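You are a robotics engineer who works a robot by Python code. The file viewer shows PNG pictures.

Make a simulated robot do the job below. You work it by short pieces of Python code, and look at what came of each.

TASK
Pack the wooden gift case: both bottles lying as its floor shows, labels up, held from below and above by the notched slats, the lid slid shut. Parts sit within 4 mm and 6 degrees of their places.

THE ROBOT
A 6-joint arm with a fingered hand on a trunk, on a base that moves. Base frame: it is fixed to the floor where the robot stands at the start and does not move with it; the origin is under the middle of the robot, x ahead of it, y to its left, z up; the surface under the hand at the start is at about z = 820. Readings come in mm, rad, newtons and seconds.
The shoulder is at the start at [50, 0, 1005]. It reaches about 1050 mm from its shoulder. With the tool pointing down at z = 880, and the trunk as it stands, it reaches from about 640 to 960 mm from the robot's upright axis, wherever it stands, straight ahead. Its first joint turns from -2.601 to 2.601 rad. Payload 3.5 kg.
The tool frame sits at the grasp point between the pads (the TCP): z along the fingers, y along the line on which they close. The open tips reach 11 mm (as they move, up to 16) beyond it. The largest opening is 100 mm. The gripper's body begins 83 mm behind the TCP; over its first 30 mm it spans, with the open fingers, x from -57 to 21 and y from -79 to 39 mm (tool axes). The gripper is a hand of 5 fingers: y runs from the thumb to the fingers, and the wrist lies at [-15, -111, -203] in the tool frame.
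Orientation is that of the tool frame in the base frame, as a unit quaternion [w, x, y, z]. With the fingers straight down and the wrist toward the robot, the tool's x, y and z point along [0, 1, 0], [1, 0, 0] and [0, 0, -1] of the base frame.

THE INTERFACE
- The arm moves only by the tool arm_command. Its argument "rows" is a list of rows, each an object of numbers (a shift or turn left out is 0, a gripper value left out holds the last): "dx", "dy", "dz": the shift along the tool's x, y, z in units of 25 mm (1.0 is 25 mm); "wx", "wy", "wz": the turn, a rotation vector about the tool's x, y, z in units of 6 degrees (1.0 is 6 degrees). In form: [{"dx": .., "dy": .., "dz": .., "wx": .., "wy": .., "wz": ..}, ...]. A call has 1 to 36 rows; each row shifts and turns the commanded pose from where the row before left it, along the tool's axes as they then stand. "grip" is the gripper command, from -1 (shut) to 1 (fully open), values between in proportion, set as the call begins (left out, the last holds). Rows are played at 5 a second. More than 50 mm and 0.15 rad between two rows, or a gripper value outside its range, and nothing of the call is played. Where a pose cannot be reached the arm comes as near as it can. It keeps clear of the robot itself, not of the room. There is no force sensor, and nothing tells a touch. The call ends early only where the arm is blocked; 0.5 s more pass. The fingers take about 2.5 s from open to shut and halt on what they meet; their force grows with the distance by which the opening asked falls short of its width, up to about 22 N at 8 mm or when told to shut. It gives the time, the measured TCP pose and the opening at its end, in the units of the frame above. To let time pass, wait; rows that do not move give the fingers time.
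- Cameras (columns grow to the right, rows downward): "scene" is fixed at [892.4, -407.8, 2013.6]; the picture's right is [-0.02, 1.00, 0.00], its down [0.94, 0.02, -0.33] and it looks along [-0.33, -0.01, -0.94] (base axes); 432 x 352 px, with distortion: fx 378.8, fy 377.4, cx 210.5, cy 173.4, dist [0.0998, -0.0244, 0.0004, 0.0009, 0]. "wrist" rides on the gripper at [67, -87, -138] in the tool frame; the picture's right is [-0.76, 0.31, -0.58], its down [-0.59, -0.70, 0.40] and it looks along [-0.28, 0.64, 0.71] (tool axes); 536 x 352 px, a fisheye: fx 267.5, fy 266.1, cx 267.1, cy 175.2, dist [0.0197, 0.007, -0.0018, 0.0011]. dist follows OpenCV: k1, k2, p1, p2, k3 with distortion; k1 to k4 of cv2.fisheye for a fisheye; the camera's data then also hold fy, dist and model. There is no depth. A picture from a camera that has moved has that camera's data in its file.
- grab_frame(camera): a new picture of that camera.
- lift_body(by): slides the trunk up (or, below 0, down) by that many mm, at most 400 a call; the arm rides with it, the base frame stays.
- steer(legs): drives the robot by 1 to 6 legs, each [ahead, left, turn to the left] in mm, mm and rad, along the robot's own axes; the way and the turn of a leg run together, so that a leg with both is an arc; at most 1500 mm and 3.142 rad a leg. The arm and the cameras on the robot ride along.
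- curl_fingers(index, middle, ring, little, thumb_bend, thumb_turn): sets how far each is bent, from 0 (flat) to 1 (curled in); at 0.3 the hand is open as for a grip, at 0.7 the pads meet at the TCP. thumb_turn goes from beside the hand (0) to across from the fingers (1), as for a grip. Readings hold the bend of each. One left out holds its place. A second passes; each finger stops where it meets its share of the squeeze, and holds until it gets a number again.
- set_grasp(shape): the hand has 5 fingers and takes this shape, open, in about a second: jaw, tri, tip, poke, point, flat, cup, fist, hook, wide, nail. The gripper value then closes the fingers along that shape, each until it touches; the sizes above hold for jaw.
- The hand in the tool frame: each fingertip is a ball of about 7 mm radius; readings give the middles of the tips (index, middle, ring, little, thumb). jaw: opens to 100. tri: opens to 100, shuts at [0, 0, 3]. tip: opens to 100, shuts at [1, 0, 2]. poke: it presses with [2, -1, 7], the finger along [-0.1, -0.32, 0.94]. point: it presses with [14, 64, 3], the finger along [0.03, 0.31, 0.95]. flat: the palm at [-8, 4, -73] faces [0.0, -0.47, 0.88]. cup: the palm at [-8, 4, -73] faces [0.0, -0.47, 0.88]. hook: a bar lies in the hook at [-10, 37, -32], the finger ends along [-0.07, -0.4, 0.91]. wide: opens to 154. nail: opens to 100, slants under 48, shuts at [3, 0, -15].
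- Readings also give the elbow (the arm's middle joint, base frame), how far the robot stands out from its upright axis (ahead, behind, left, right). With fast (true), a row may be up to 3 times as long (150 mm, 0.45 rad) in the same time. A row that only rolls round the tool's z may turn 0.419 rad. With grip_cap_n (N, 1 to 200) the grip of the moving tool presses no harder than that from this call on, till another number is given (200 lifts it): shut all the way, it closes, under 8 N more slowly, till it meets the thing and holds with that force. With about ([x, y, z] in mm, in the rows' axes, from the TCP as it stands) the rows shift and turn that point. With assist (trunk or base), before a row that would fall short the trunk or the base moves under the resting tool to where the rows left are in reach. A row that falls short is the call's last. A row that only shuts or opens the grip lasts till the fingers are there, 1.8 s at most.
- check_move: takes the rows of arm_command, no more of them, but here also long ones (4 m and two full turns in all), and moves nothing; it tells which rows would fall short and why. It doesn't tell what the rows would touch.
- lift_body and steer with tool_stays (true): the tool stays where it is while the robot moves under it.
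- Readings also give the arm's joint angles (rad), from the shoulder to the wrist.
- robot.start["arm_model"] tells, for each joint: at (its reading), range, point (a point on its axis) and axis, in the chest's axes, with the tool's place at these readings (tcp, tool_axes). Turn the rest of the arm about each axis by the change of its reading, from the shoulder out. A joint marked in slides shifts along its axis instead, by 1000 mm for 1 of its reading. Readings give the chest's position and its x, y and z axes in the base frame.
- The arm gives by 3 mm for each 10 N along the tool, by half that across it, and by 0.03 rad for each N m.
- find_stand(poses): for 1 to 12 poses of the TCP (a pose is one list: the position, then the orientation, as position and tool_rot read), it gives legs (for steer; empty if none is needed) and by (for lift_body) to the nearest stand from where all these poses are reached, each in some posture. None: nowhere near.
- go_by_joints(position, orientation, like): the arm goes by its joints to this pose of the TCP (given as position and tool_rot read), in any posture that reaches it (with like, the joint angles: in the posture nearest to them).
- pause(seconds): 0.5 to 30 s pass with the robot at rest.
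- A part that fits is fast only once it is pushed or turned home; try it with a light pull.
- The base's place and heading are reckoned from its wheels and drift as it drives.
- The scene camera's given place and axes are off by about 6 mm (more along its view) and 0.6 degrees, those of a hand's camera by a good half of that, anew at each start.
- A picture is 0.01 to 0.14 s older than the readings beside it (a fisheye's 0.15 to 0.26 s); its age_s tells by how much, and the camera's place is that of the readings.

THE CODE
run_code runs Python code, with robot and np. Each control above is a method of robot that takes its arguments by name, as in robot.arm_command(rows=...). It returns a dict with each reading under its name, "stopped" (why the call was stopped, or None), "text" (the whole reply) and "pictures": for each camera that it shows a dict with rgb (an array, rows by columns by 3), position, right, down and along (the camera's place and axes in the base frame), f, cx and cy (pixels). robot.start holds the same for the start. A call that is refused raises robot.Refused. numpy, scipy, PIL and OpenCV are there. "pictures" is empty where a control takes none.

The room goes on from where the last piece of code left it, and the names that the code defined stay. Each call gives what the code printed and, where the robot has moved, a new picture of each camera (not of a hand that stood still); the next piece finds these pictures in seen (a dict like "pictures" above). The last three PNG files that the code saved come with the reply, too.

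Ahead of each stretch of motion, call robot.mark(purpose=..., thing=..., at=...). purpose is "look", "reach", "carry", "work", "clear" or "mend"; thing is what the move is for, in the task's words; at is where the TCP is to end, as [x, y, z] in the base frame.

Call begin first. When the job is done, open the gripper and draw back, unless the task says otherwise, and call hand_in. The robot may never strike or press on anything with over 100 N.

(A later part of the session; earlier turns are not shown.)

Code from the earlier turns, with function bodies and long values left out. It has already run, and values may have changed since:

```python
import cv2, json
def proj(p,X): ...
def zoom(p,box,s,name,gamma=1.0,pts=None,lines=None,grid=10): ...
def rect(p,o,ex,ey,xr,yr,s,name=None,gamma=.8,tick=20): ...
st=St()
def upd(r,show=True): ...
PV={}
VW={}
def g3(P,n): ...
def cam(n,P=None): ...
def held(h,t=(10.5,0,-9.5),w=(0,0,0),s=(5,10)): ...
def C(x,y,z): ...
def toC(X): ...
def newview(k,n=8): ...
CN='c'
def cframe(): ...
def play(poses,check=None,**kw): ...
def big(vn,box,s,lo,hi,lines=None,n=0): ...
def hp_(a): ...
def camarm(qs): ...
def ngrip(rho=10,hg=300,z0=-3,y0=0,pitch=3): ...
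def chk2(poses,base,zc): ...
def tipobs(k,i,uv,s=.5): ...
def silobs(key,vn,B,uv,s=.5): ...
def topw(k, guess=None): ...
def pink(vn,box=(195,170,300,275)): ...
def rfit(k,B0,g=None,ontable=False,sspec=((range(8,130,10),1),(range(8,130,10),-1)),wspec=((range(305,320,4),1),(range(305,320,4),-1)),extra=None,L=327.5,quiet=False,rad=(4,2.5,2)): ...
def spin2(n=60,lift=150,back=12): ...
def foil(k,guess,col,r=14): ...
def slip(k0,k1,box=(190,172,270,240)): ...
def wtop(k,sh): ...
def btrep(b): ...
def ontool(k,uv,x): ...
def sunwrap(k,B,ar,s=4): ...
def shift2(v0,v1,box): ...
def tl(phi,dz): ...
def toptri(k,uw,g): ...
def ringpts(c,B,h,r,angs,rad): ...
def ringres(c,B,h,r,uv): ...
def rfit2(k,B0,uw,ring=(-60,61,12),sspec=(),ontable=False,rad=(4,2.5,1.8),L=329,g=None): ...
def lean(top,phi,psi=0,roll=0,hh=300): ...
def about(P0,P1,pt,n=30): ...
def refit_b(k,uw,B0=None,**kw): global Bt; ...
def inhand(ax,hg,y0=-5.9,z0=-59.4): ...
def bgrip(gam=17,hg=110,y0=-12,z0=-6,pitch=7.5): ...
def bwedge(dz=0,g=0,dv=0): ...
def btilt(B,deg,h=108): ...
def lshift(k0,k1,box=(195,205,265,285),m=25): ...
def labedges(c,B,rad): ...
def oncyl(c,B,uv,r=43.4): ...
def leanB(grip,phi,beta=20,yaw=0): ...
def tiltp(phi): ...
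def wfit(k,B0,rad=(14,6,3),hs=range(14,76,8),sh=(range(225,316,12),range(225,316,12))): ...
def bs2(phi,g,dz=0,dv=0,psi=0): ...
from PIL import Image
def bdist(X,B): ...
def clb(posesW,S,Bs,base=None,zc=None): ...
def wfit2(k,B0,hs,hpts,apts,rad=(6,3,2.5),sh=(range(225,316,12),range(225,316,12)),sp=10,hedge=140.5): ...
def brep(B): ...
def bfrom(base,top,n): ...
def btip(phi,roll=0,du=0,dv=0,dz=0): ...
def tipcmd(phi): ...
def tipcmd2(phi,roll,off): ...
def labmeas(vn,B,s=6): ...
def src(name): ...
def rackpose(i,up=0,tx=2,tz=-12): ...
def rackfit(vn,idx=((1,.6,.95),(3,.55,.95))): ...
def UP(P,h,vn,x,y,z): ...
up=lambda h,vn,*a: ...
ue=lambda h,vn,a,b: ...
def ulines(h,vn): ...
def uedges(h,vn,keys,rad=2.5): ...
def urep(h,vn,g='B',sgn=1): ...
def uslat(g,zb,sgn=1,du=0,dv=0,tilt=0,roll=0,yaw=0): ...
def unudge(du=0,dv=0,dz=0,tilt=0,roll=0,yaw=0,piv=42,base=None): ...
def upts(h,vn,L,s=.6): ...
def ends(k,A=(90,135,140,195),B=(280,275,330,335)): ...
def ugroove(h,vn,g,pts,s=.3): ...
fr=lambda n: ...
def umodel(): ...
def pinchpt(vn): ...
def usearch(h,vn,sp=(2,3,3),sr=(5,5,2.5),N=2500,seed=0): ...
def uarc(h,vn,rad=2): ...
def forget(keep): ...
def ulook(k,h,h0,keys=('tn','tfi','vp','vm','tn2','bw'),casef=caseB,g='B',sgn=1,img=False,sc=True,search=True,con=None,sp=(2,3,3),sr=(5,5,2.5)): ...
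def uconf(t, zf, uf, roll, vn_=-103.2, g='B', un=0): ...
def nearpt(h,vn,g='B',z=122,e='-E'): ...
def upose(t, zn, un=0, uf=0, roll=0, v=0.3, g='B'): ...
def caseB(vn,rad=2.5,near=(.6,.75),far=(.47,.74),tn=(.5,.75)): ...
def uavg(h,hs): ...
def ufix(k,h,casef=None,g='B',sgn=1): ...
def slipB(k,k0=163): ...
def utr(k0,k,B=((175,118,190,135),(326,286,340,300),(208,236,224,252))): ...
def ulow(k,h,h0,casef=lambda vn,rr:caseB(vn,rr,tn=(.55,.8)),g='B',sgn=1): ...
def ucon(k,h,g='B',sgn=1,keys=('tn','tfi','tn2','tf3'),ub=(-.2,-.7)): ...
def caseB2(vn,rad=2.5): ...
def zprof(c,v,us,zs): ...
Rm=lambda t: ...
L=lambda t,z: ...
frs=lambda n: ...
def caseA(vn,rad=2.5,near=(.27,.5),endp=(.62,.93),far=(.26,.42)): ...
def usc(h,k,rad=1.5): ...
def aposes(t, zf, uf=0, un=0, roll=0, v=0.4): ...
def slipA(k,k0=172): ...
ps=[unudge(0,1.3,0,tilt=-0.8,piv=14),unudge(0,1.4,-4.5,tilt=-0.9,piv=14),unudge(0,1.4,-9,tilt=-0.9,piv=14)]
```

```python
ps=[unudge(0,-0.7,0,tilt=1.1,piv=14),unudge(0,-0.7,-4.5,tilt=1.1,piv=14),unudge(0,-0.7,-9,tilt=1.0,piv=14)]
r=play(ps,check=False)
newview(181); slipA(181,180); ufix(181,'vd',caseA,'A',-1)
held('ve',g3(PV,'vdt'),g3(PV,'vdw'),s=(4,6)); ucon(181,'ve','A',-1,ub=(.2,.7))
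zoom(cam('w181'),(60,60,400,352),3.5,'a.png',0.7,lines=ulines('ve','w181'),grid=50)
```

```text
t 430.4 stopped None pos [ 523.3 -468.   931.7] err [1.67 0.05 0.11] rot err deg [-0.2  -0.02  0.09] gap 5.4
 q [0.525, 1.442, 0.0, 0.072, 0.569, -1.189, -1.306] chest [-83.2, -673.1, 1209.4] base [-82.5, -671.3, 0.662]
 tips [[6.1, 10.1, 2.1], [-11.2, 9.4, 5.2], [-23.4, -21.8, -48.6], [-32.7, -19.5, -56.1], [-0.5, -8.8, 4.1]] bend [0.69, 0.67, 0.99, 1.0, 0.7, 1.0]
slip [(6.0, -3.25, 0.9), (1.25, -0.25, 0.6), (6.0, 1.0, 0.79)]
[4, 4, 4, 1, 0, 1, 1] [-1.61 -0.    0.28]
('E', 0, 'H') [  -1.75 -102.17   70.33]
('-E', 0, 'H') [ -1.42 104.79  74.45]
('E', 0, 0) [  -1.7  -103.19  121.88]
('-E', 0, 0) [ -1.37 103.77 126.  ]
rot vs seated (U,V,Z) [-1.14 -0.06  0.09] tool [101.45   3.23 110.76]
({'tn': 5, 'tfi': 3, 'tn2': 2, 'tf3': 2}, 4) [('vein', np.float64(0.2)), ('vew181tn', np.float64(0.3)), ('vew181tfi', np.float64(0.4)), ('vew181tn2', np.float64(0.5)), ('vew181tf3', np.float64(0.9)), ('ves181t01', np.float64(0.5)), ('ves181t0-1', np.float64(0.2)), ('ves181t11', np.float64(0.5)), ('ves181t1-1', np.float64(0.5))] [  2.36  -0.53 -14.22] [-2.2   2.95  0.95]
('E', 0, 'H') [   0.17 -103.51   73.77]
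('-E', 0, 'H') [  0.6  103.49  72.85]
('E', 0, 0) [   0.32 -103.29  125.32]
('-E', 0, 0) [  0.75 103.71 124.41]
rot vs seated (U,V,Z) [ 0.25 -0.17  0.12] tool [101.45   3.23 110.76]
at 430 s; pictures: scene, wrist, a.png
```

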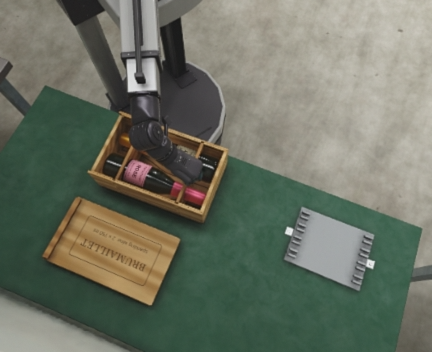

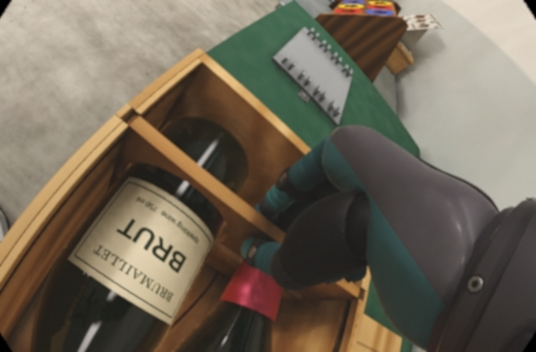

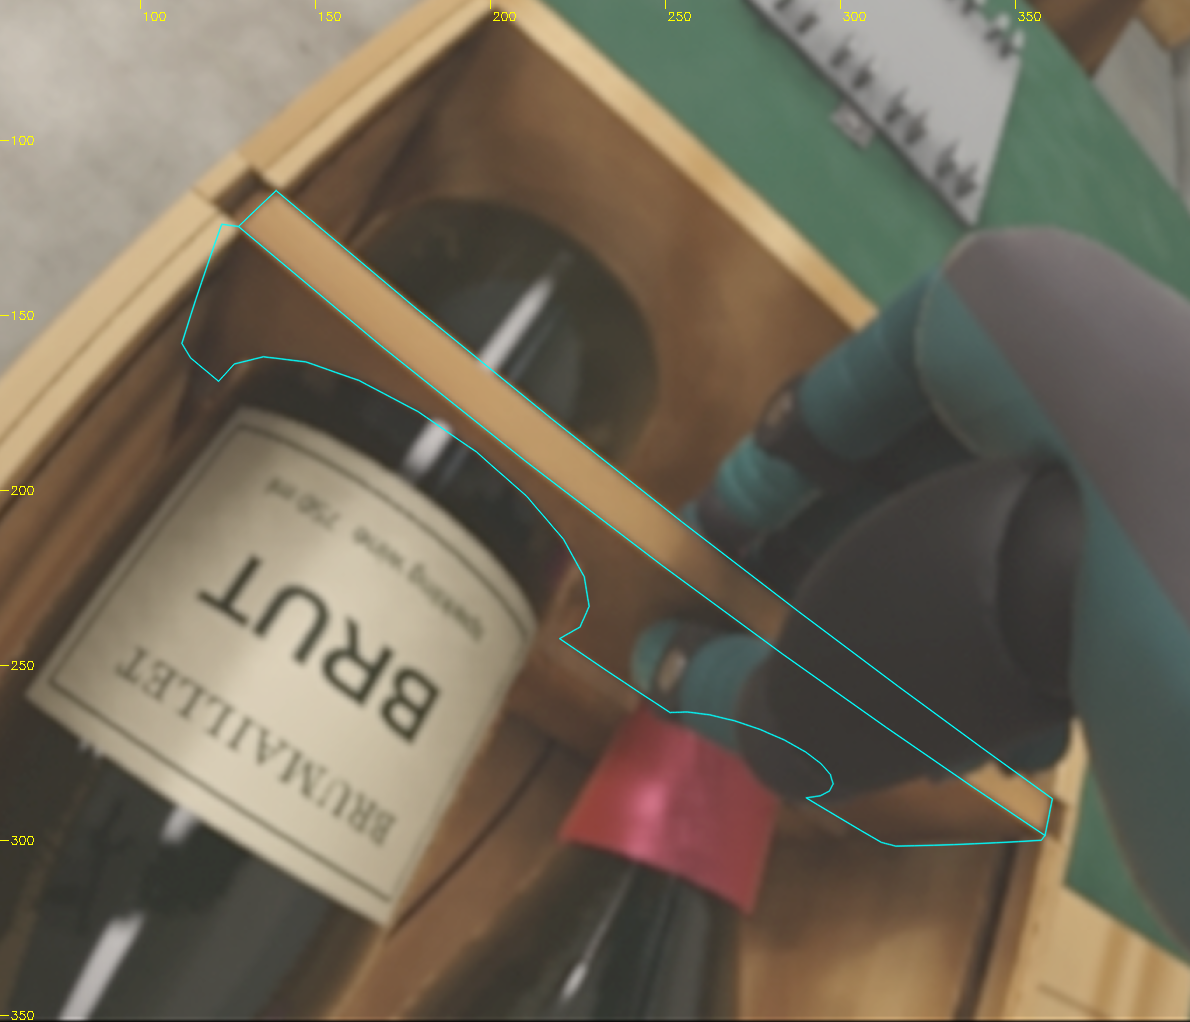

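```python
ps=[unudge(0.6,-0.1,-4),unudge(0.9,-0.1,-8),unudge(0.9,-0.1,-12)]
r=play(ps,check=False)
newview(182); slipA(182,181); ufix(182,'ve',caseA,'A',-1)
held('vf',g3(PV,'vet'),g3(PV,'vew'),s=(4,6)); ucon(182,'vf','A',-1,ub=(.2,.7))
zoom(cam('w182'),(60,60,400,352),3.5,'a.png',0.7,lines=ulines('vf','w182'),grid=50)
```

```text
t 431.5 stopped None pos [ 523.  -467.4  918.9] err [ 1.19 -0.24 -0.69] rot err deg [-0.2  -0.02  0.09] gap 5.4
 q [0.52, 1.421, 0.0, 0.075, 0.574, -1.168, -1.316] chest [-82.9, -673.0, 1209.4] base [-82.5, -671.3, 0.662]
 tips [[7.6, 7.5, 1.9], [-10.9, 7.2, 3.8], [-23.4, -21.8, -48.6], [-32.7, -19.5, -56.1], [-0.5, -11.4, 2.1]] bend [0.7, 0.7, 0.99, 1.0, 0.66, 1.0]
slip [(-4.5, -2.75, 0.94), (-5.0, 2.0, 0.94), (1.25, 6.0, 0.55)]
[3, 4, 4, 1, 0, 2, 1] [-0.8   1.95  0.49]
('E', 0, 'H') [   3.53 -103.49   61.94]
('-E', 0, 'H') [  4.01 103.51  60.78]
('E', 0, 0) [   3.67 -103.2   113.5 ]
('-E', 0, 0) [  4.15 103.8  112.34]
rot vs seated (U,V,Z) [ 0.32 -0.15  0.13] tool [104.82   3.3   98.81]
({'tn': 5, 'tfi': 3, 'tn2': 2, 'tf3': 2}, 4) [('vfin', np.float64(0.2)), ('vfw182tn', np.float64(0.1)), ('vfw182tfi', np.float64(0.2)), ('vfw182tn2', np.float64(0.6)), ('vfw182tf3', np.float64(0.6)), ('vfs182t01', np.float64(0.5)), ('vfs182t0-1', np.float64(0.2)), ('vfs182t11', np.float64(0.8)), ('vfs182t1-1', np.float64(0.8))] [  1.71  -4.   -15.53] [-2.25  4.54  0.94]
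('E', 0, 'H') [   0.2  -104.22   66.32]
('-E', 0, 'H') [  0.61 102.67  59.41]
('E', 0, 0) [   0.3  -102.5   117.85]
('-E', 0, 0) [  0.72 104.39 110.94]
rot vs seated (U,V,Z) [ 1.91 -0.11  0.12] tool [104.82   3.3   98.81]
at 431 s; pictures: scene, wrist, a.png
```

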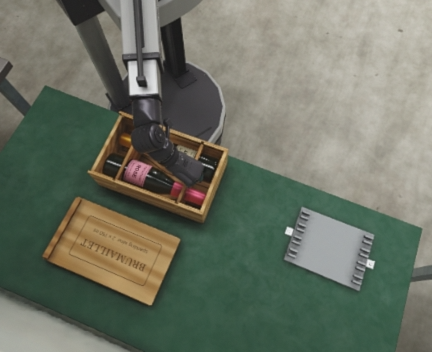

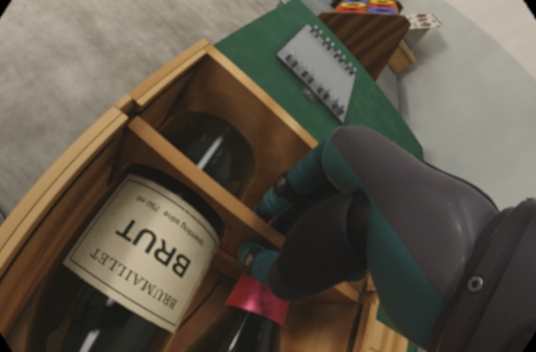

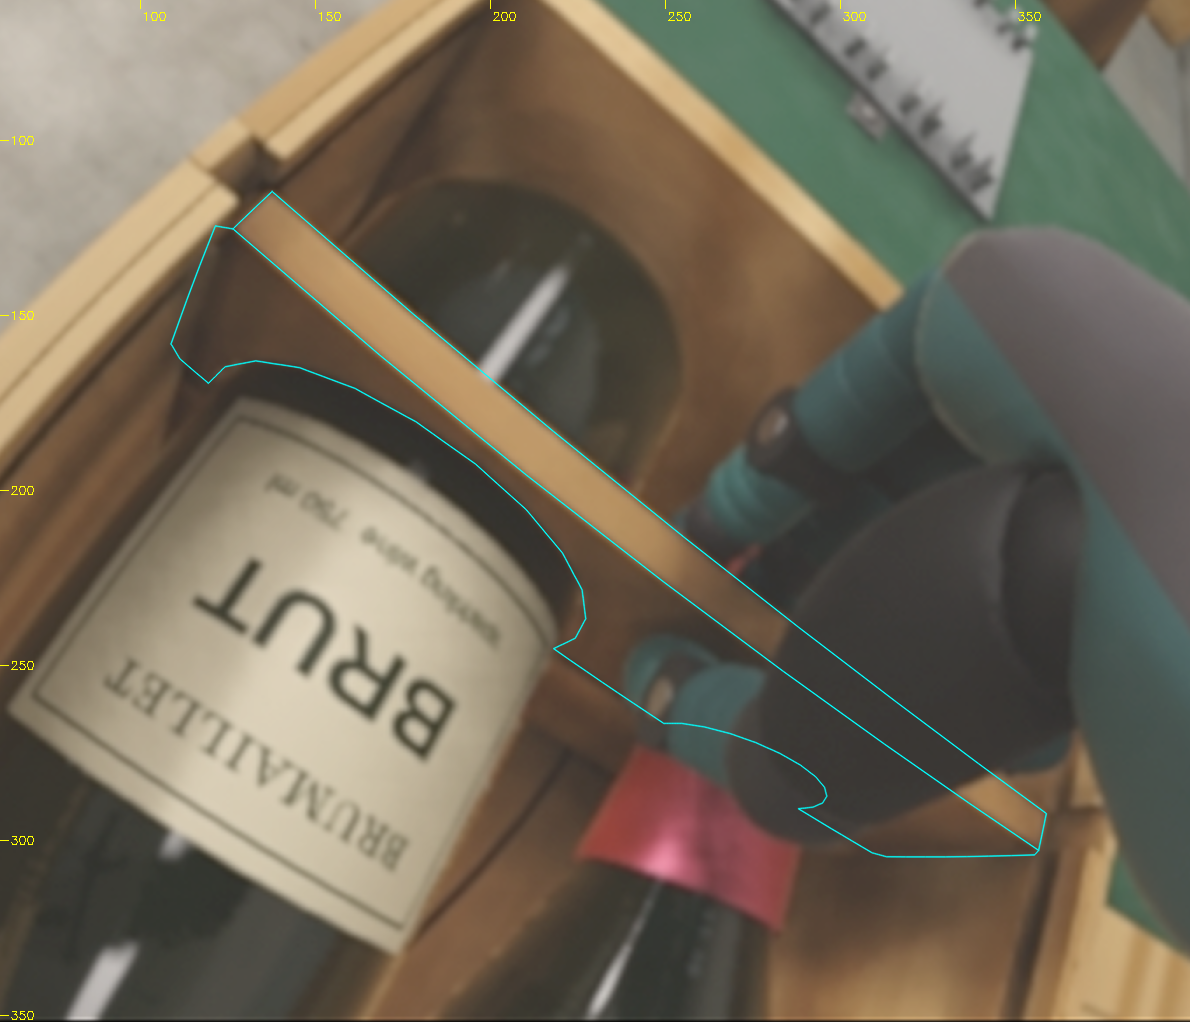

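```python
ps=[unudge(-0.8,0.3,-1.5,tilt=-0.8,piv=14),unudge(-1.0,0.5,-3.0,tilt=-1.5,piv=14)]
r=play(ps,check=False)
newview(183); slipA(183,182); ufix(183,'vf',caseA,'A',-1)
held('vg',g3(PV,'vft'),g3(PV,'vfw'),s=(4,6)); ucon(183,'vg','A',-1,ub=(.2,.7))
zoom(cam('w183'),(60,60,400,352),3.5,'a.png',0.7,lines=ulines('vg','w183'),grid=50)
```

```text
t 432.4 stopped None pos [ 522.  -466.3  916.4] err [ 0.37  1.85 -0.18] rot err deg [-0.06  0.06 -0.02] gap 5.4
 q [0.52, 1.414, 0.0, 0.07, 0.571, -1.141, -1.326] chest [-83.3, -673.2, 1209.4] base [-82.6, -671.3, 0.662]
 tips [[6.5, 8.7, 3.5], [-12.2, 8.9, 3.9], [-23.4, -21.8, -48.6], [-32.7, -19.5, -56.1], [0.0, -10.7, 2.6]] bend [0.69, 0.68, 0.99, 1.0, 0.68, 1.0]
slip [(5.5, -1.75, 1.0), (2.5, -1.5, 0.86), (5.0, -4.5, 0.97)]
[3, 4, 4, 1, 0, 2, 1] [-1.12 -0.62 -0.38]
('E', 0, 'H') [  -1.82 -104.09   60.18]
('-E', 0, 'H') [ -1.5  102.9   58.24]
('E', 0, 0) [  -1.84 -103.61  111.74]
('-E', 0, 0) [ -1.53 103.38 109.79]
rot vs seated (U,V,Z) [0.54 0.03 0.09] tool [102.67   2.62  95.25]
({'tn': 5, 'tfi': 3, 'tn2': 2, 'tf3': 2}, 4) [('vgin', np.float64(0.2)), ('vgw183tn', np.float64(0.3)), ('vgw183tfi', np.float64(0.4)), ('vgw183tn2', np.float64(0.6)), ('vgw183tf3', np.float64(0.8)), ('vgs183t01', np.float64(0.5)), ('vgs183t0-1', np.float64(0.5)), ('vgs183t11', np.float64(0.5)), ('vgs183t1-1', np.float64(0.5))] [  1.15  -1.81 -16.6 ] [-2.03  4.56  0.9 ]
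('E', 0, 'H') [   0.17 -103.65   61.23]
('-E', 0, 'H') [  0.59 103.34  59.24]
('E', 0, 0) [   0.34 -103.16  112.78]
('-E', 0, 0) [  0.76 103.84 110.8 ]
rot vs seated (U,V,Z) [ 0.55 -0.19  0.12] tool [102.67   2.62  95.25]
at 432 s; pictures: scene, wrist, a.png
```

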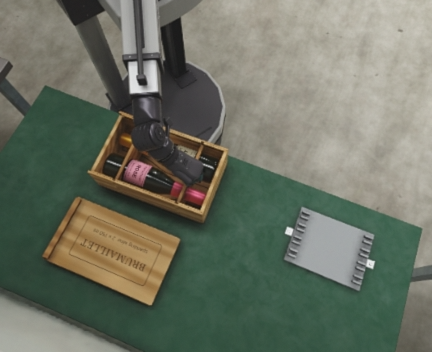

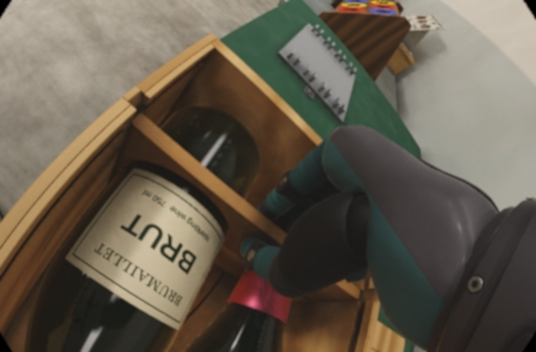

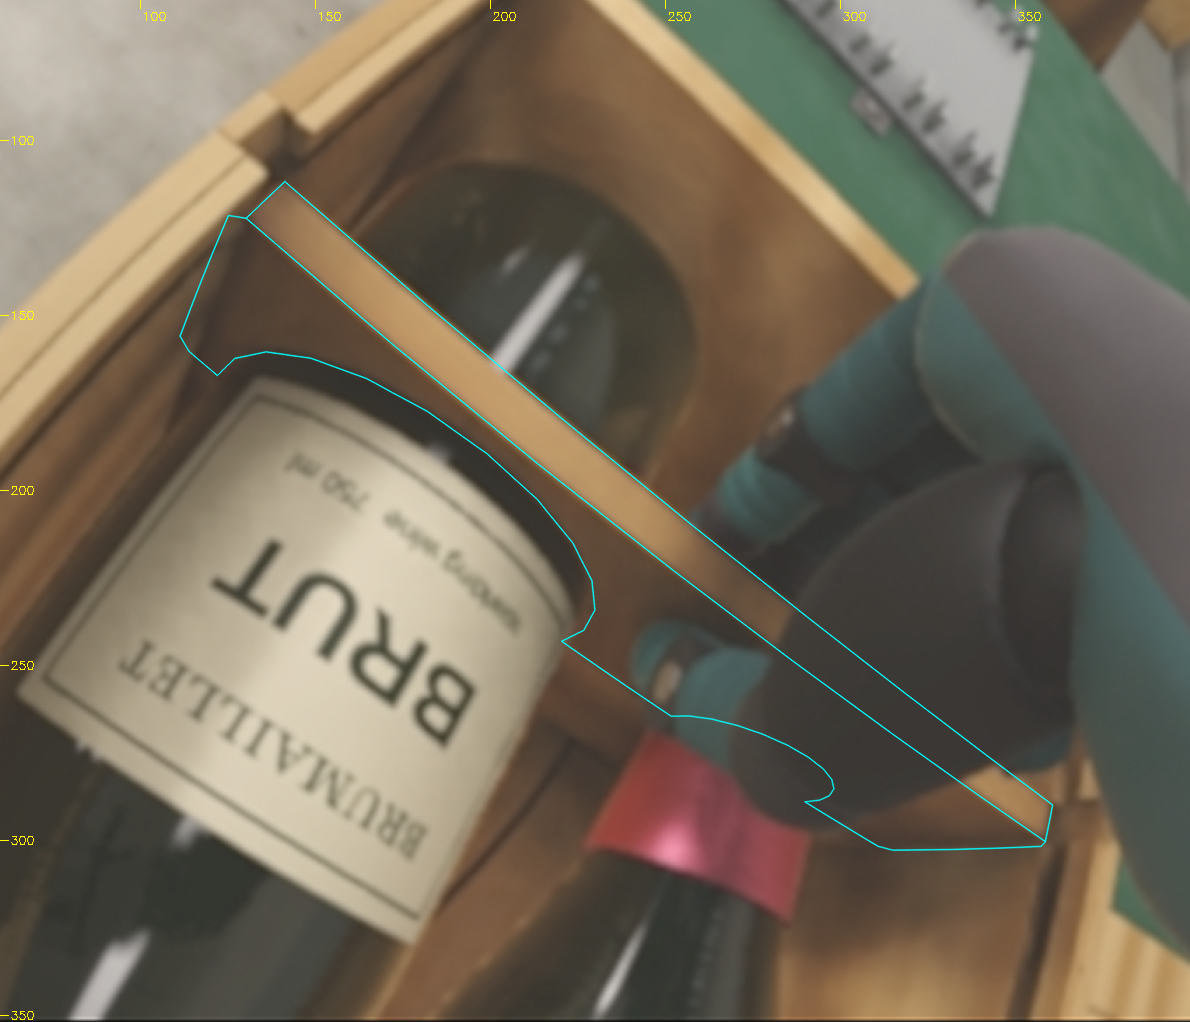

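```python
robot.mark(purpose='clear',thing='upper notched slat',at=[float(x) for x in st.p])
r=robot.curl_fingers(index=.6,middle=.6,ring=1,little=1,thumb_bend=.6,thumb_turn=1); upd(r)
newview(184); slipA(184,183); ufix(184,'vg',caseA,'A',-1)
held('vh',g3(PV,'vgt'),g3(PV,'vgw'),s=(4,6)); ucon(184,'vh','A',-1,ub=(.2,.7))
zoom(cam('w184'),(60,60,400,352),3.5,'a.png',0.7,lines=ulines('vh','w184'),grid=50)
```

```text
t 433.4 stopped None pos [ 521.8 -465.1  916. ] err [ 0.17  3.05 -0.58] rot err deg [-0.03  0.17 -0.13] gap 26.1
 q [0.518, 1.414, 0.0, 0.07, 0.571, -1.14, -1.325] chest [-83.1, -672.9, 1209.4] base [-82.5, -671.3, 0.662]
 tips [[5.6, 19.3, 4.6], [-11.0, 18.7, 3.2], [-23.4, -21.8, -48.6], [-32.7, -19.5, -56.1], [-0.2, -20.6, 3.3]] bend [0.61, 0.6, 0.99, 1.0, 0.59, 1.0]
slip [(-2.0, 2.5, 0.93), (2.75, 2.5, 0.88), (-0.75, 1.5, 0.99)]
[3, 4, 4, 1, 1, 3, 1] [-0.94 -0.36  0.2 ]
('E', 0, 'H') [   1.26 -103.63   61.1 ]
('-E', 0, 'H') [  0.66 103.36  58.65]
('E', 0, 0) [   1.53 -103.02  112.65]
('-E', 0, 0) [  0.93 103.97 110.21]
rot vs seated (U,V,Z) [ 0.68 -0.3  -0.16] tool [103.3    2.73  94.88]
({'tn': 5, 'tfi': 3, 'tn2': 2, 'tf3': 2}, 4) [('vhin', np.float64(0.1)), ('vhw184tn', np.float64(0.1)), ('vhw184tfi', np.float64(0.2)), ('vhw184tn2', np.float64(0.4)), ('vhw184tf3', np.float64(0.6)), ('vhs184t01', np.float64(0.3)), ('vhs184t0-1', np.float64(0.3)), ('vhs184t11', np.float64(0.5)), ('vhs184t1-1', np.float64(0.7))] [  1.47  -2.56 -16.51] [-2.28  4.03  0.63]
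('E', 0, 'H') [   0.2  -103.47   60.08]
('-E', 0, 'H') [  0.64 103.53  59.51]
('E', 0, 0) [   0.25 -103.33  111.63]
('-E', 0, 0) [  0.69 103.67 111.07]
rot vs seated (U,V,Z) [ 0.16 -0.06  0.12] tool [103.3    2.73  94.88]
at 433 s; pictures: scene, wrist, a.png
```

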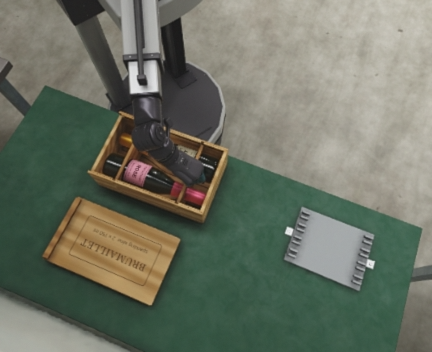

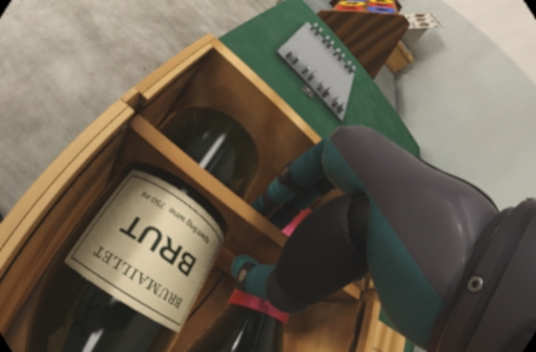

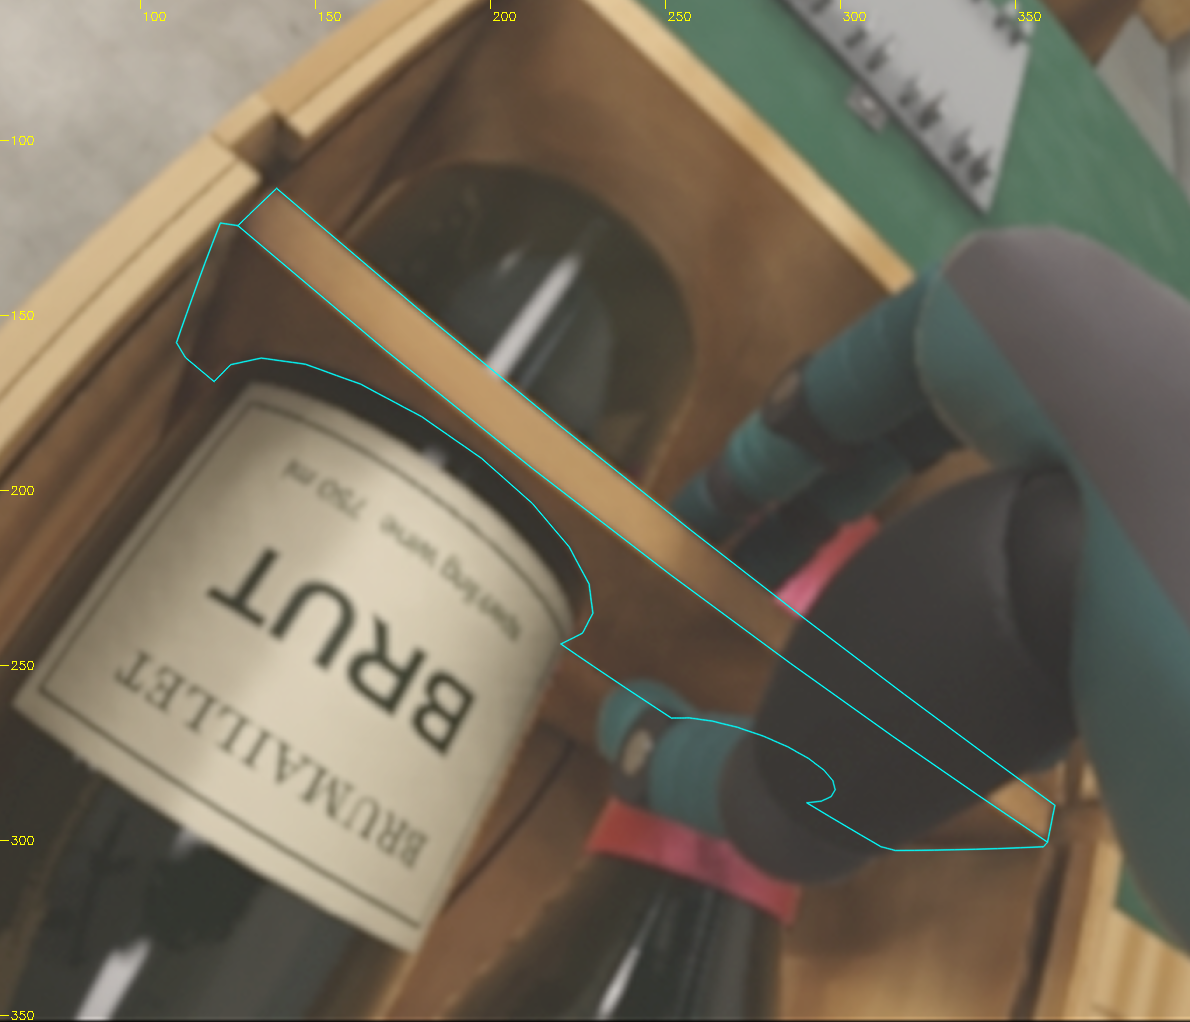

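```python
for n in ['rect','zoom','big','opt','cpn','ce','gedge','findedge','par','solve','tri','onz','cam','C','toC','case_lines','scene_case','caseA']:
    try: print(src(n))
    except Exception as e: print(n,e)
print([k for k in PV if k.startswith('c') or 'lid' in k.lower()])
```

```text
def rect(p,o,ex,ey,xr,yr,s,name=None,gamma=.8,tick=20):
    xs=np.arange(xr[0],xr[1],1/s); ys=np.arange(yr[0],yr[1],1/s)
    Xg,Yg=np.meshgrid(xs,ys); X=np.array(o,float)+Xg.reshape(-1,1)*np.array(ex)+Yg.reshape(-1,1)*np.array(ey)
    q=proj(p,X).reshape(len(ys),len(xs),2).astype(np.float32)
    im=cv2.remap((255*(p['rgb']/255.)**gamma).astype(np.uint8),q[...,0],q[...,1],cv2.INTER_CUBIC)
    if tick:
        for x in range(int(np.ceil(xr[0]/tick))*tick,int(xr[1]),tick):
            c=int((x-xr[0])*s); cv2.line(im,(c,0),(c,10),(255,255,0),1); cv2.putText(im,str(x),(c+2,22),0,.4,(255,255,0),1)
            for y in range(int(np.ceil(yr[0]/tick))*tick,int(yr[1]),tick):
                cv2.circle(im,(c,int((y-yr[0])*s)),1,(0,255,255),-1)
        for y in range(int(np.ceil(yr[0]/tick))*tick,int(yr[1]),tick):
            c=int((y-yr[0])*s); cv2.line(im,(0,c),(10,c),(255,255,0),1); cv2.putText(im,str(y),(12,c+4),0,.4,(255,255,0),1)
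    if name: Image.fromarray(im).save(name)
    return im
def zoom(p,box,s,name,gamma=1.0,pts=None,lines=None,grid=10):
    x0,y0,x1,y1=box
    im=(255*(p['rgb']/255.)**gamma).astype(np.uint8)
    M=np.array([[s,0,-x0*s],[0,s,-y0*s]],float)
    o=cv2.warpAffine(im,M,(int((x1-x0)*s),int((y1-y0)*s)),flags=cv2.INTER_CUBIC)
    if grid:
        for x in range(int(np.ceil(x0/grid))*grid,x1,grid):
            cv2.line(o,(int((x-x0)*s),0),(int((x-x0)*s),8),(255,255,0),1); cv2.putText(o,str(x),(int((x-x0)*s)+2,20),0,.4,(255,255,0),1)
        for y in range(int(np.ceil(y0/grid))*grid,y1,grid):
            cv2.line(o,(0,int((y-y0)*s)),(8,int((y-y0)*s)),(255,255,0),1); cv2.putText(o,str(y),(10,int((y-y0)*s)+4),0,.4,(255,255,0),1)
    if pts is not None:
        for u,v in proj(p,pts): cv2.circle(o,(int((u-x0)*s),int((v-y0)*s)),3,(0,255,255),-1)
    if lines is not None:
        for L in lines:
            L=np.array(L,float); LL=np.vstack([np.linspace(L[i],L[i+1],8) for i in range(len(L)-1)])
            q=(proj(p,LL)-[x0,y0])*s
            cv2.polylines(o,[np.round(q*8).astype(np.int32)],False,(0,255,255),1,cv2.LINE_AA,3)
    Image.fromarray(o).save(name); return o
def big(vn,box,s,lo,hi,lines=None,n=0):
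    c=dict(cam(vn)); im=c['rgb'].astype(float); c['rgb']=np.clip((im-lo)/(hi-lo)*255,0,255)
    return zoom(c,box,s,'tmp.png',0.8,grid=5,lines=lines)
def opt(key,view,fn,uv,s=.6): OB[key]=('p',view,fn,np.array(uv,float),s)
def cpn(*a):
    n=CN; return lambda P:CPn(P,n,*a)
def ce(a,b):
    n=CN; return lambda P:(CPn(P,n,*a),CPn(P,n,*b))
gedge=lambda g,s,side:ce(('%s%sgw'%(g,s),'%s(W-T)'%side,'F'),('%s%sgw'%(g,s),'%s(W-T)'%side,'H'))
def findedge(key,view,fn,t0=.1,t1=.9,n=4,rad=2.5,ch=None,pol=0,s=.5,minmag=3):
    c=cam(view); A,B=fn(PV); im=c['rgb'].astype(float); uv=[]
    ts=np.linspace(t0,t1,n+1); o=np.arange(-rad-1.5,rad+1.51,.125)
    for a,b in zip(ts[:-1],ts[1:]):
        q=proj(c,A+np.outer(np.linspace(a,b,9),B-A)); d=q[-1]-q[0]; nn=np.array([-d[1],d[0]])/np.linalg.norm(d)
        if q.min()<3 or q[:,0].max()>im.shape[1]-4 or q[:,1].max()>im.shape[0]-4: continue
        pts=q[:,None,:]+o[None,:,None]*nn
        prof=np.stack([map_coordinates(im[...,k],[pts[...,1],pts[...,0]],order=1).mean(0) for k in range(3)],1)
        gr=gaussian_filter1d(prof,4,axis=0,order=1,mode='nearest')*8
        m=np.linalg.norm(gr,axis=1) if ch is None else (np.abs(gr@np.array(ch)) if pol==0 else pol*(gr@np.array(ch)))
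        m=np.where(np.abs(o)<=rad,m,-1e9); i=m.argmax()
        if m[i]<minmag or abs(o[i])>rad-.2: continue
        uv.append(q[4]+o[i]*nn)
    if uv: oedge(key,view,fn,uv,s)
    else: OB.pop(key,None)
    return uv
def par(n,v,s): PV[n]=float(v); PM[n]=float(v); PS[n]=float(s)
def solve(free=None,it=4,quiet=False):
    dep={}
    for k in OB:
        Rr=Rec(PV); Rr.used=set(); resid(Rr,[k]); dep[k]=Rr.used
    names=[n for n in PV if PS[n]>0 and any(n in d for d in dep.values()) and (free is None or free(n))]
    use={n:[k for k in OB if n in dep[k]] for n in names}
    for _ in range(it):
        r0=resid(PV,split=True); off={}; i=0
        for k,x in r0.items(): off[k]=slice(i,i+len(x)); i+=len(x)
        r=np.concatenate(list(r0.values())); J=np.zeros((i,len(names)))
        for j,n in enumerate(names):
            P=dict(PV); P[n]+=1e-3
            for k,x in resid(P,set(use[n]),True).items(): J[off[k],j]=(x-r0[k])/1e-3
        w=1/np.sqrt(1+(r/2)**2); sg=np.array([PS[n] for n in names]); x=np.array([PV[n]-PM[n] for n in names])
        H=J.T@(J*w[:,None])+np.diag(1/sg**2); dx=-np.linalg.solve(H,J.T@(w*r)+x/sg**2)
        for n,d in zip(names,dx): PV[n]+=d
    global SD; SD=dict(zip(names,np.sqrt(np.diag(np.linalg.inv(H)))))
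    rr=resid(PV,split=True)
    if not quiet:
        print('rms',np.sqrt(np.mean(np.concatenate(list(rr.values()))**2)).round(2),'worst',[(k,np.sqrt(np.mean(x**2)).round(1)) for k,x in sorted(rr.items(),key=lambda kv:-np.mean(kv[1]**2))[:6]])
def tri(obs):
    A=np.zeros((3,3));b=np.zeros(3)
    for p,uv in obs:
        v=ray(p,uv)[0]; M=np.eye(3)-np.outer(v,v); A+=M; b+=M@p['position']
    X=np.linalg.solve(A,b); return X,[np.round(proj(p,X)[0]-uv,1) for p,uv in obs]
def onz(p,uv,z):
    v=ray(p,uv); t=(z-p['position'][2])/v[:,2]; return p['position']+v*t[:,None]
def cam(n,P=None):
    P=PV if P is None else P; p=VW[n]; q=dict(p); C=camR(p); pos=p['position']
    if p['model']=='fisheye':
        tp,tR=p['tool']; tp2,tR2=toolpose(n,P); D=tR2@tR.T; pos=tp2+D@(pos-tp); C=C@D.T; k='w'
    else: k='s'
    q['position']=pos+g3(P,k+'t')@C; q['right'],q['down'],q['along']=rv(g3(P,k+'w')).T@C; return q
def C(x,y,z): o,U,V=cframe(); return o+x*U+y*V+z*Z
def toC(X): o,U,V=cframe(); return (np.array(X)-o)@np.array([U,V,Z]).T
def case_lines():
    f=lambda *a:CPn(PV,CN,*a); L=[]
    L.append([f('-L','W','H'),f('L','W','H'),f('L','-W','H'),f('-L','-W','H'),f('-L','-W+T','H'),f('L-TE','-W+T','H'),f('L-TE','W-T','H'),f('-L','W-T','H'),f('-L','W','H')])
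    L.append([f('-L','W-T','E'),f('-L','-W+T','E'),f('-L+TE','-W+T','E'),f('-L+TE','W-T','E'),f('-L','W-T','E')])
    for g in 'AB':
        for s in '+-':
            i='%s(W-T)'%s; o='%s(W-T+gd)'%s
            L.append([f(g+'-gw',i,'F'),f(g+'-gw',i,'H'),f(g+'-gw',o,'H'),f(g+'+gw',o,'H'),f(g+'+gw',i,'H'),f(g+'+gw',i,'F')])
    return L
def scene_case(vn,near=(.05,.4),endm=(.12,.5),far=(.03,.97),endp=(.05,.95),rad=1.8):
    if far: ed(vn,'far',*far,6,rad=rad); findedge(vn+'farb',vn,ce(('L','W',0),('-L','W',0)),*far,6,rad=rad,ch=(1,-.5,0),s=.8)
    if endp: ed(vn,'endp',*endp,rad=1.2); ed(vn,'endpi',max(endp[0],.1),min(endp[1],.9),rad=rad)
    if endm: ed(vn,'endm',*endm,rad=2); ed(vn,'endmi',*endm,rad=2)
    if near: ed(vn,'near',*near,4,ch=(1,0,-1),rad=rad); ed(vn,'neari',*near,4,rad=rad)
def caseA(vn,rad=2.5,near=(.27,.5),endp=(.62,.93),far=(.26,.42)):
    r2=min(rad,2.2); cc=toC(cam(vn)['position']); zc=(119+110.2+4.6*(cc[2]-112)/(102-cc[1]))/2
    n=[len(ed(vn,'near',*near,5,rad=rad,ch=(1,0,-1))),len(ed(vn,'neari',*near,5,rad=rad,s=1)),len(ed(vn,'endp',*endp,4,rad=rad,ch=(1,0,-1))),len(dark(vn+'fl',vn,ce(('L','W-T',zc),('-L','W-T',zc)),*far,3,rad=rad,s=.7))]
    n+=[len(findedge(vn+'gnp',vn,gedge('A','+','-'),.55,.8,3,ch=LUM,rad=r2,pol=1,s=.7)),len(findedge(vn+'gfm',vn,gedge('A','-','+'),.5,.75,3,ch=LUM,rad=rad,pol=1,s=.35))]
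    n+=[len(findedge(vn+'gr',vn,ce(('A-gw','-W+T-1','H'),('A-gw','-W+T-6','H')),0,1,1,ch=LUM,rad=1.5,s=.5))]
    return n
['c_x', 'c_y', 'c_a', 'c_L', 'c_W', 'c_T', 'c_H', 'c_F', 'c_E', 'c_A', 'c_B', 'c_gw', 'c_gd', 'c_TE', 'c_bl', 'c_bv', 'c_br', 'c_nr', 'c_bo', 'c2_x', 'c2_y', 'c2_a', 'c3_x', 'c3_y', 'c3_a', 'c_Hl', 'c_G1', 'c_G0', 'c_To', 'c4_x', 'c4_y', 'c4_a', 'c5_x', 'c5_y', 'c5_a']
at 433 s; pictures: none, as the robot has not moved
```

```python
print({k:round(PV[k],2) for k in PV if k.startswith('c_')}, CN)
o,U,V=cframe()
ims=[]
for vn in ['s184','w146','w160','w171','w172']:
    try:
        c=cam(vn); print(vn,toC(c['position']).round(0))
    except Exception as e: print(vn,e)
rect(cam('s184'),C(0,0,6),-U,V,(-180,260),(140,420),3,'a.png',gamma=.8)
sheet=[]
for k in range(130,176):
    vn='w%d'%k
    if vn in VW:
        im=cv2.resize(VW[vn]['rgb'].astype(np.uint8),(268,176)); cv2.putText(im,vn,(5,15),0,.5,(255,255,0),1); sheet.append(im)
while len(sheet)%6: sheet.append(np.zeros_like(sheet[0]))
Image.fromarray(np.vstack([np.hstack(sheet[i:i+6]) for i in range(0,len(sheet),6)])).save('b.png')
```

```text
{'c_x': np.float64(486.61), 'c_y': np.float64(-580.52), 'c_a': np.float64(-20.75), 'c_L': np.float64(183.2), 'c_W': np.float64(109.83), 'c_T': np.float64(10.13), 'c_H': np.float64(126.18), 'c_F': np.float64(7.31), 'c_E': np.float64(111.78), 'c_A': np.float64(100.91), 'c_B': np.float64(-99.85), 'c_gw': np.float64(4.92), 'c_gd': np.float64(6.97), 'c_TE': np.float64(10.53), 'c_bl': np.float64(162.85), 'c_bv': np.float64(48.8), 'c_br': np.float64(43.68), 'c_nr': np.float64(20.09), 'c_bo': np.float64(0.63), 'c_Hl': 124.0, 'c_G1': 118.0, 'c_G0': np.float64(107.47), 'c_To': 5.5} c5
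s184 [ 301.  334. 1192.]
w146 [-19.  76. 308.]
w160 [  9.  63. 287.]
w171 [ 28. -61. 349.]
w172 [ 26. -63. 315.]
at 433 s; pictures: a.png, b.png
```

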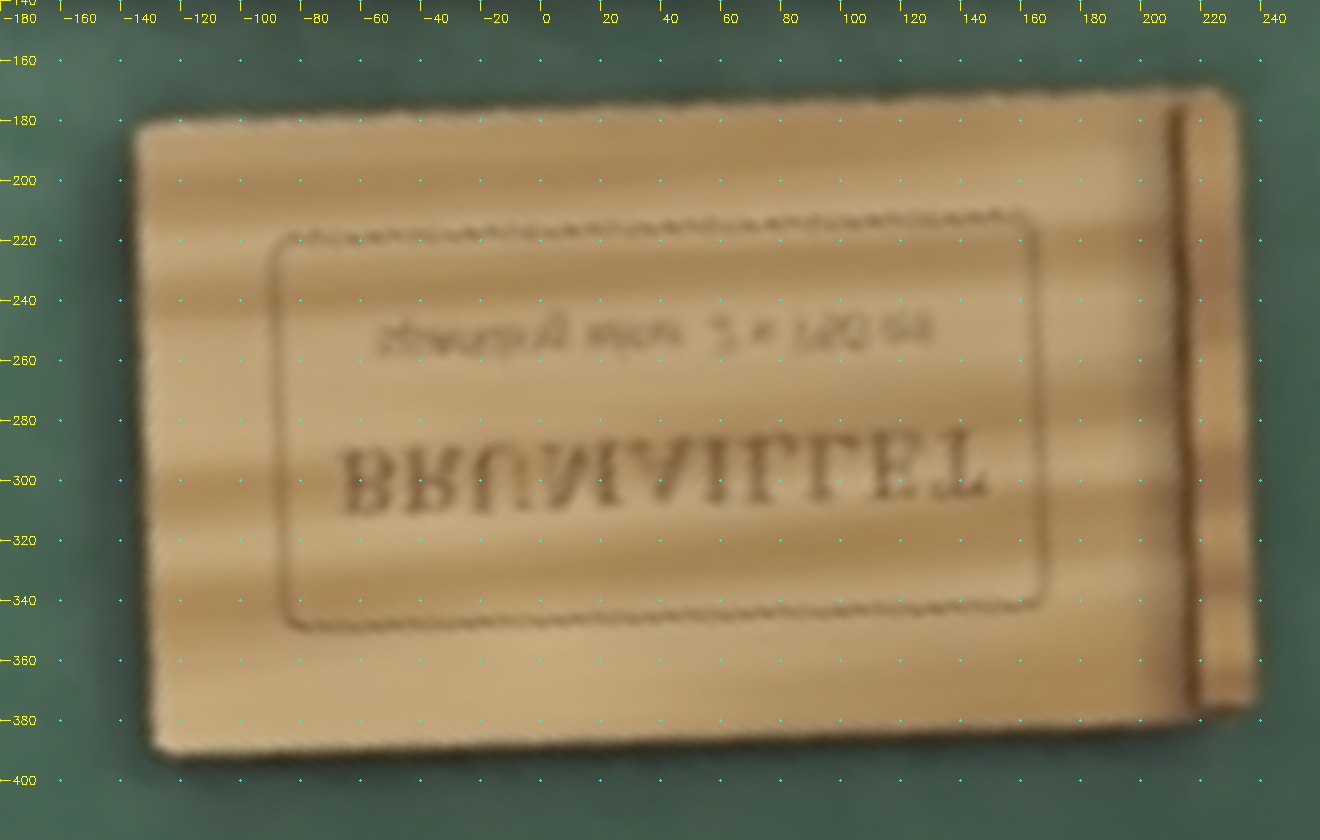

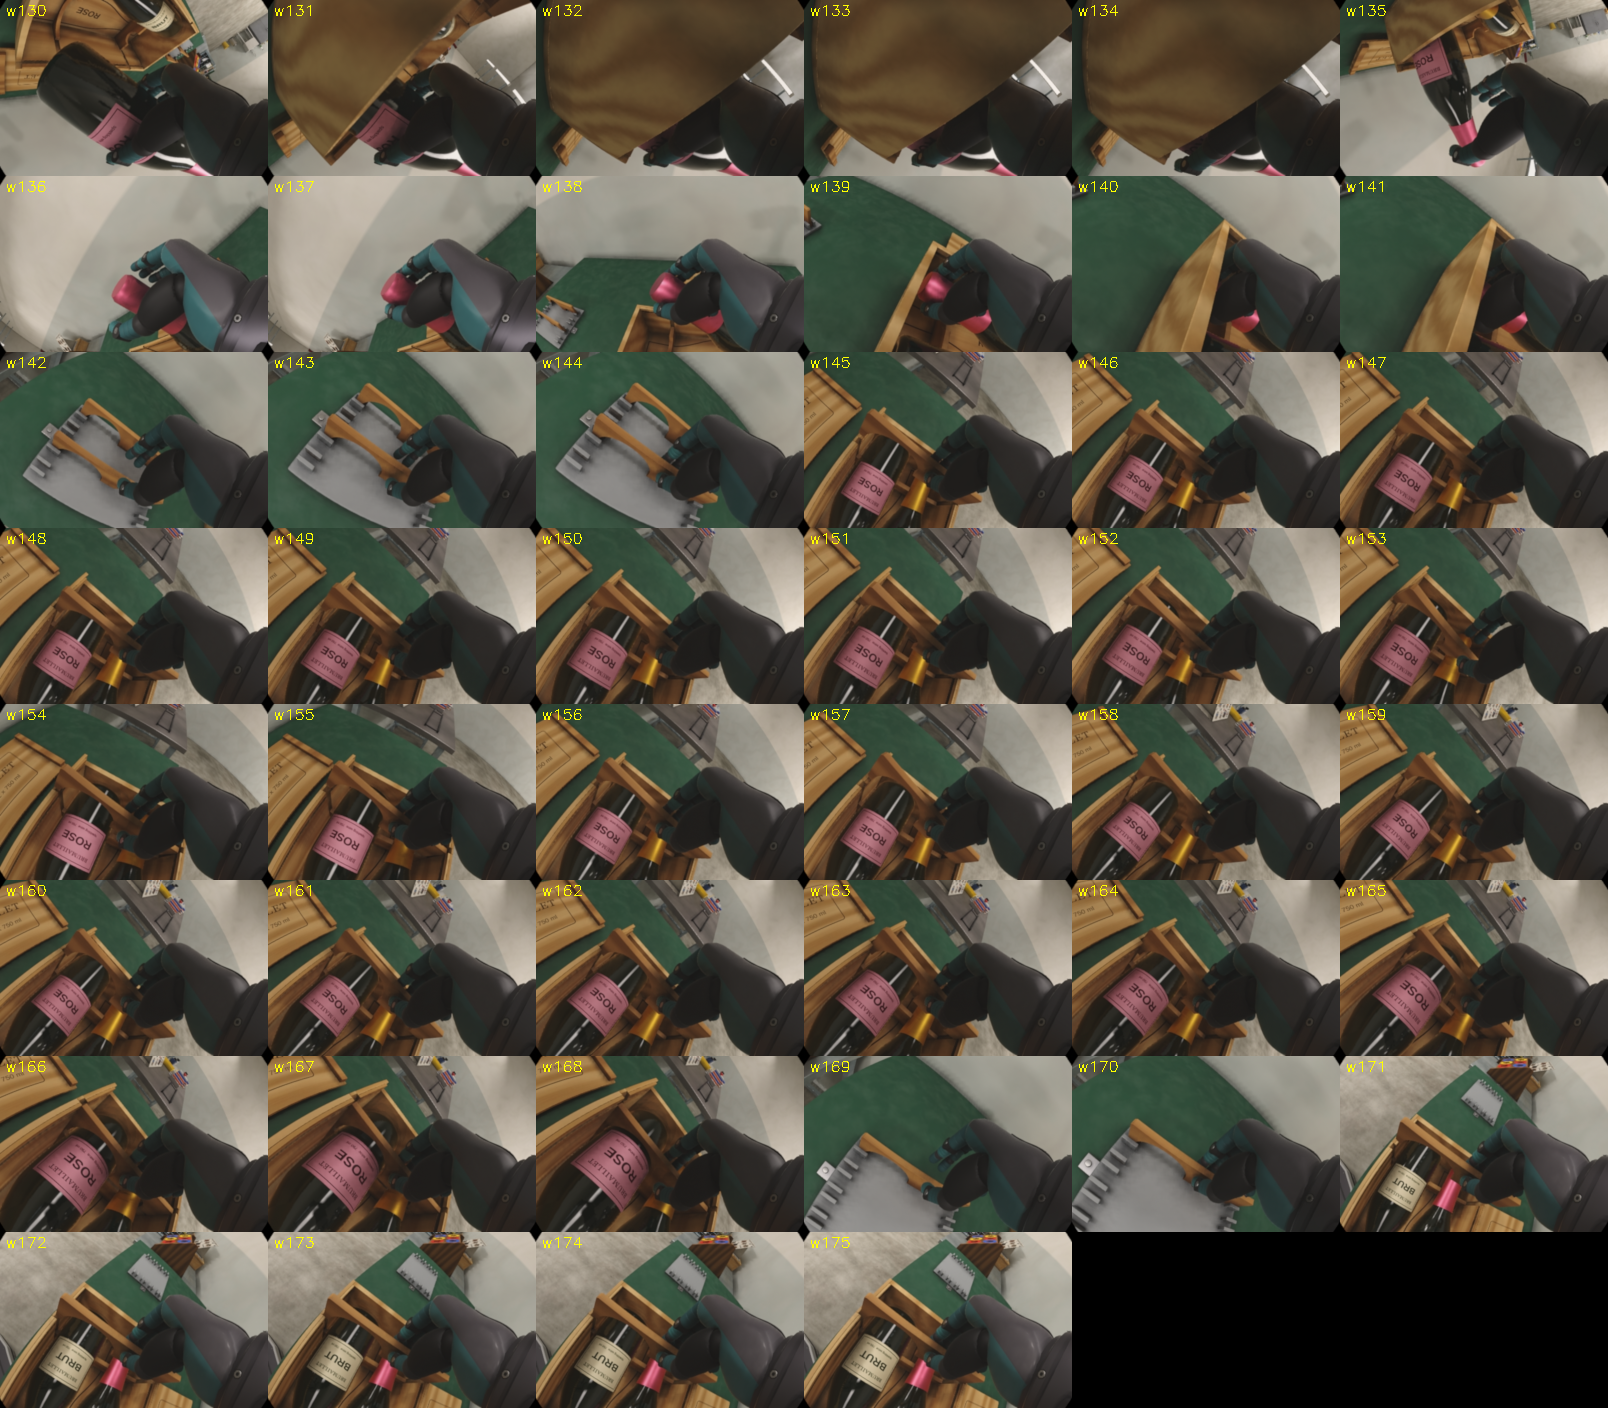

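```python
tg=C(-222,175,10); tg2=C(-228,378,10)
def vis(c,X):
    d=X-c['position']; 
    if d@c['along']/np.linalg.norm(d)<.35: return None
    q=proj(c,X)[0]
    return q if 5<q[0]<531 and 5<q[1]<347 else None
L=[]
for vn in VW:
    if vn[0]!='w': continue
    try: c=cam(vn)
    except Exception as e: continue
    q=vis(c,tg)
    if q is not None:
        d=np.linalg.norm(tg-c['position']); L.append((vn,q.round(0),toC(c['position']).round(0),round(d)))
for l in L:
    if l[3]<520: print(l)
```

```text
('w7', array([142., 121.]), array([ -0.,  43., 321.]), 404)
('w8', array([141., 113.]), array([ -7.,  43., 309.]), 391)
('w9', array([141., 111.]), array([ -7.,  46., 308.]), 389)
('w10', array([144., 106.]), array([ -8.,  48., 314.]), 393)
('w11', array([106., 105.]), array([-12.,  72., 306.]), 377)
('w12', array([112., 103.]), array([ -9.,  70., 301.]), 376)
('w13', array([112., 103.]), array([ -9.,  70., 301.]), 376)
('w14', array([140., 109.]), array([ -0.,  53., 309.]), 391)
('w15', array([142., 101.]), array([ -1.,  54., 297.]), 382)
('w16', array([170.,  46.]), array([ -1.,  50., 191.]), 312)
('w17', array([171.,  42.]), array([ -1.,  50., 185.]), 309)
('w18', array([164., 105.]), array([ 19.,  43., 321.]), 415)
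('w62', array([454., 163.]), array([107.,  -5., 344.]), 502)
('w63', array([514., 172.]), array([109.,  -3., 226.]), 433)
('w64', array([521., 169.]), array([113.,   2., 209.]), 426)
('w65', array([520., 167.]), array([112.,   2., 210.]), 426)
('w66', array([512., 171.]), array([110.,  10., 220.]), 426)
('w67', array([432., 170.]), array([108.,  36., 378.]), 513)
('w132', array([ 19., 292.]), array([-234.,  -74.,   80.]), 259)
('w133', array([ 21., 294.]), array([-234.,  -74.,   78.]), 258)
('w134', array([ 22., 294.]), array([-234.,  -73.,   77.]), 257)
('w135', array([36., 72.]), array([-311., -114.,  173.]), 343)
('w136', array([487., 240.]), array([-241.,  -70.,  395.]), 457)
('w137', array([489., 242.]), array([-242.,  -69.,  396.]), 457)
('w138', array([471., 275.]), array([ 56., -67., 369.]), 515)
('w139', array([444., 290.]), array([185., -56., 229.]), 517)
('w140', array([431., 289.]), array([207., -59., 181.]), 518)
('w141', array([432., 287.]), array([206., -59., 180.]), 516)
('w145', array([115., 115.]), array([-22.,  66., 322.]), 386)
('w146', array([119.,  98.]), array([-19.,  76., 308.]), 374)
('w147', array([119.,  94.]), array([-18.,  77., 299.]), 367)
('w148', array([118.,  93.]), array([-22.,  76., 297.]), 364)
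('w149', array([116.,  94.]), array([-16.,  76., 293.]), 364)
('w150', array([111.,  87.]), array([-19.,  81., 287.]), 356)
('w151', array([111.,  83.]), array([-19.,  82., 284.]), 354)
('w152', array([116.,  77.]), array([-26.,  82., 291.]), 355)
('w153', array([116.,  77.]), array([-26.,  82., 290.]), 354)
('w154', array([134., 125.]), array([-22.,  33., 287.]), 370)
('w155', array([134., 126.]), array([-23.,  33., 289.]), 371)
('w156', array([126., 106.]), array([-12.,  65., 301.]), 375)
('w157', array([124., 106.]), array([-16.,  64., 301.]), 373)
('w158', array([129., 106.]), array([  8.,  61., 297.]), 385)
('w159', array([132., 101.]), array([  8.,  63., 290.]), 379)
('w160', array([134., 100.]), array([  9.,  63., 287.]), 377)
('w161', array([134.,  99.]), array([  9.,  64., 284.]), 375)
('w162', array([135.,  96.]), array([  9.,  64., 278.]), 370)
('w163', array([138.,  89.]), array([ 10.,  66., 266.]), 362)
('w164', array([139.,  84.]), array([  9.,  69., 261.]), 358)
('w165', array([144.,  77.]), array([ 10.,  70., 247.]), 348)
('w166', array([149.,  68.]), array([  8.,  70., 229.]), 334)
('w167', array([152.,  60.]), array([  9.,  74., 221.]), 329)
('w168', array([154.,  58.]), array([ 10.,  73., 219.]), 328)
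at 433 s; pictures: none, as the robot has not moved
```

```python
def avgv(vs):
    c=dict(cam(vs[0])); c['rgb']=np.mean([VW[v]['rgb'].astype(float) for v in vs],0); return c
a=big('w134',(0,250,70,340),10,0,150); b=big('w135',(10,40,80,130),10,0,150)
Image.fromarray(np.hstack([a,b])).save('a.png')
a=big('w168',(100,10,180,80),9,0,220); b=big('w17',(120,0,200,70),9,0,220)
Image.fromarray(np.hstack([a,b])).save('b.png')
a=big('w154',(20,50,150,150),6,0,220); b=big('w171',(290,270,420,352),6,0,230)
b=np.vstack([b,np.zeros((a.shape[0]-b.shape[0],b.shape[1],3),np.uint8)])
Image.fromarray(np.hstack([a,b])).save('c.png')
```

```text
at 433 s; pictures: b.png, tmp.png, c.png
```

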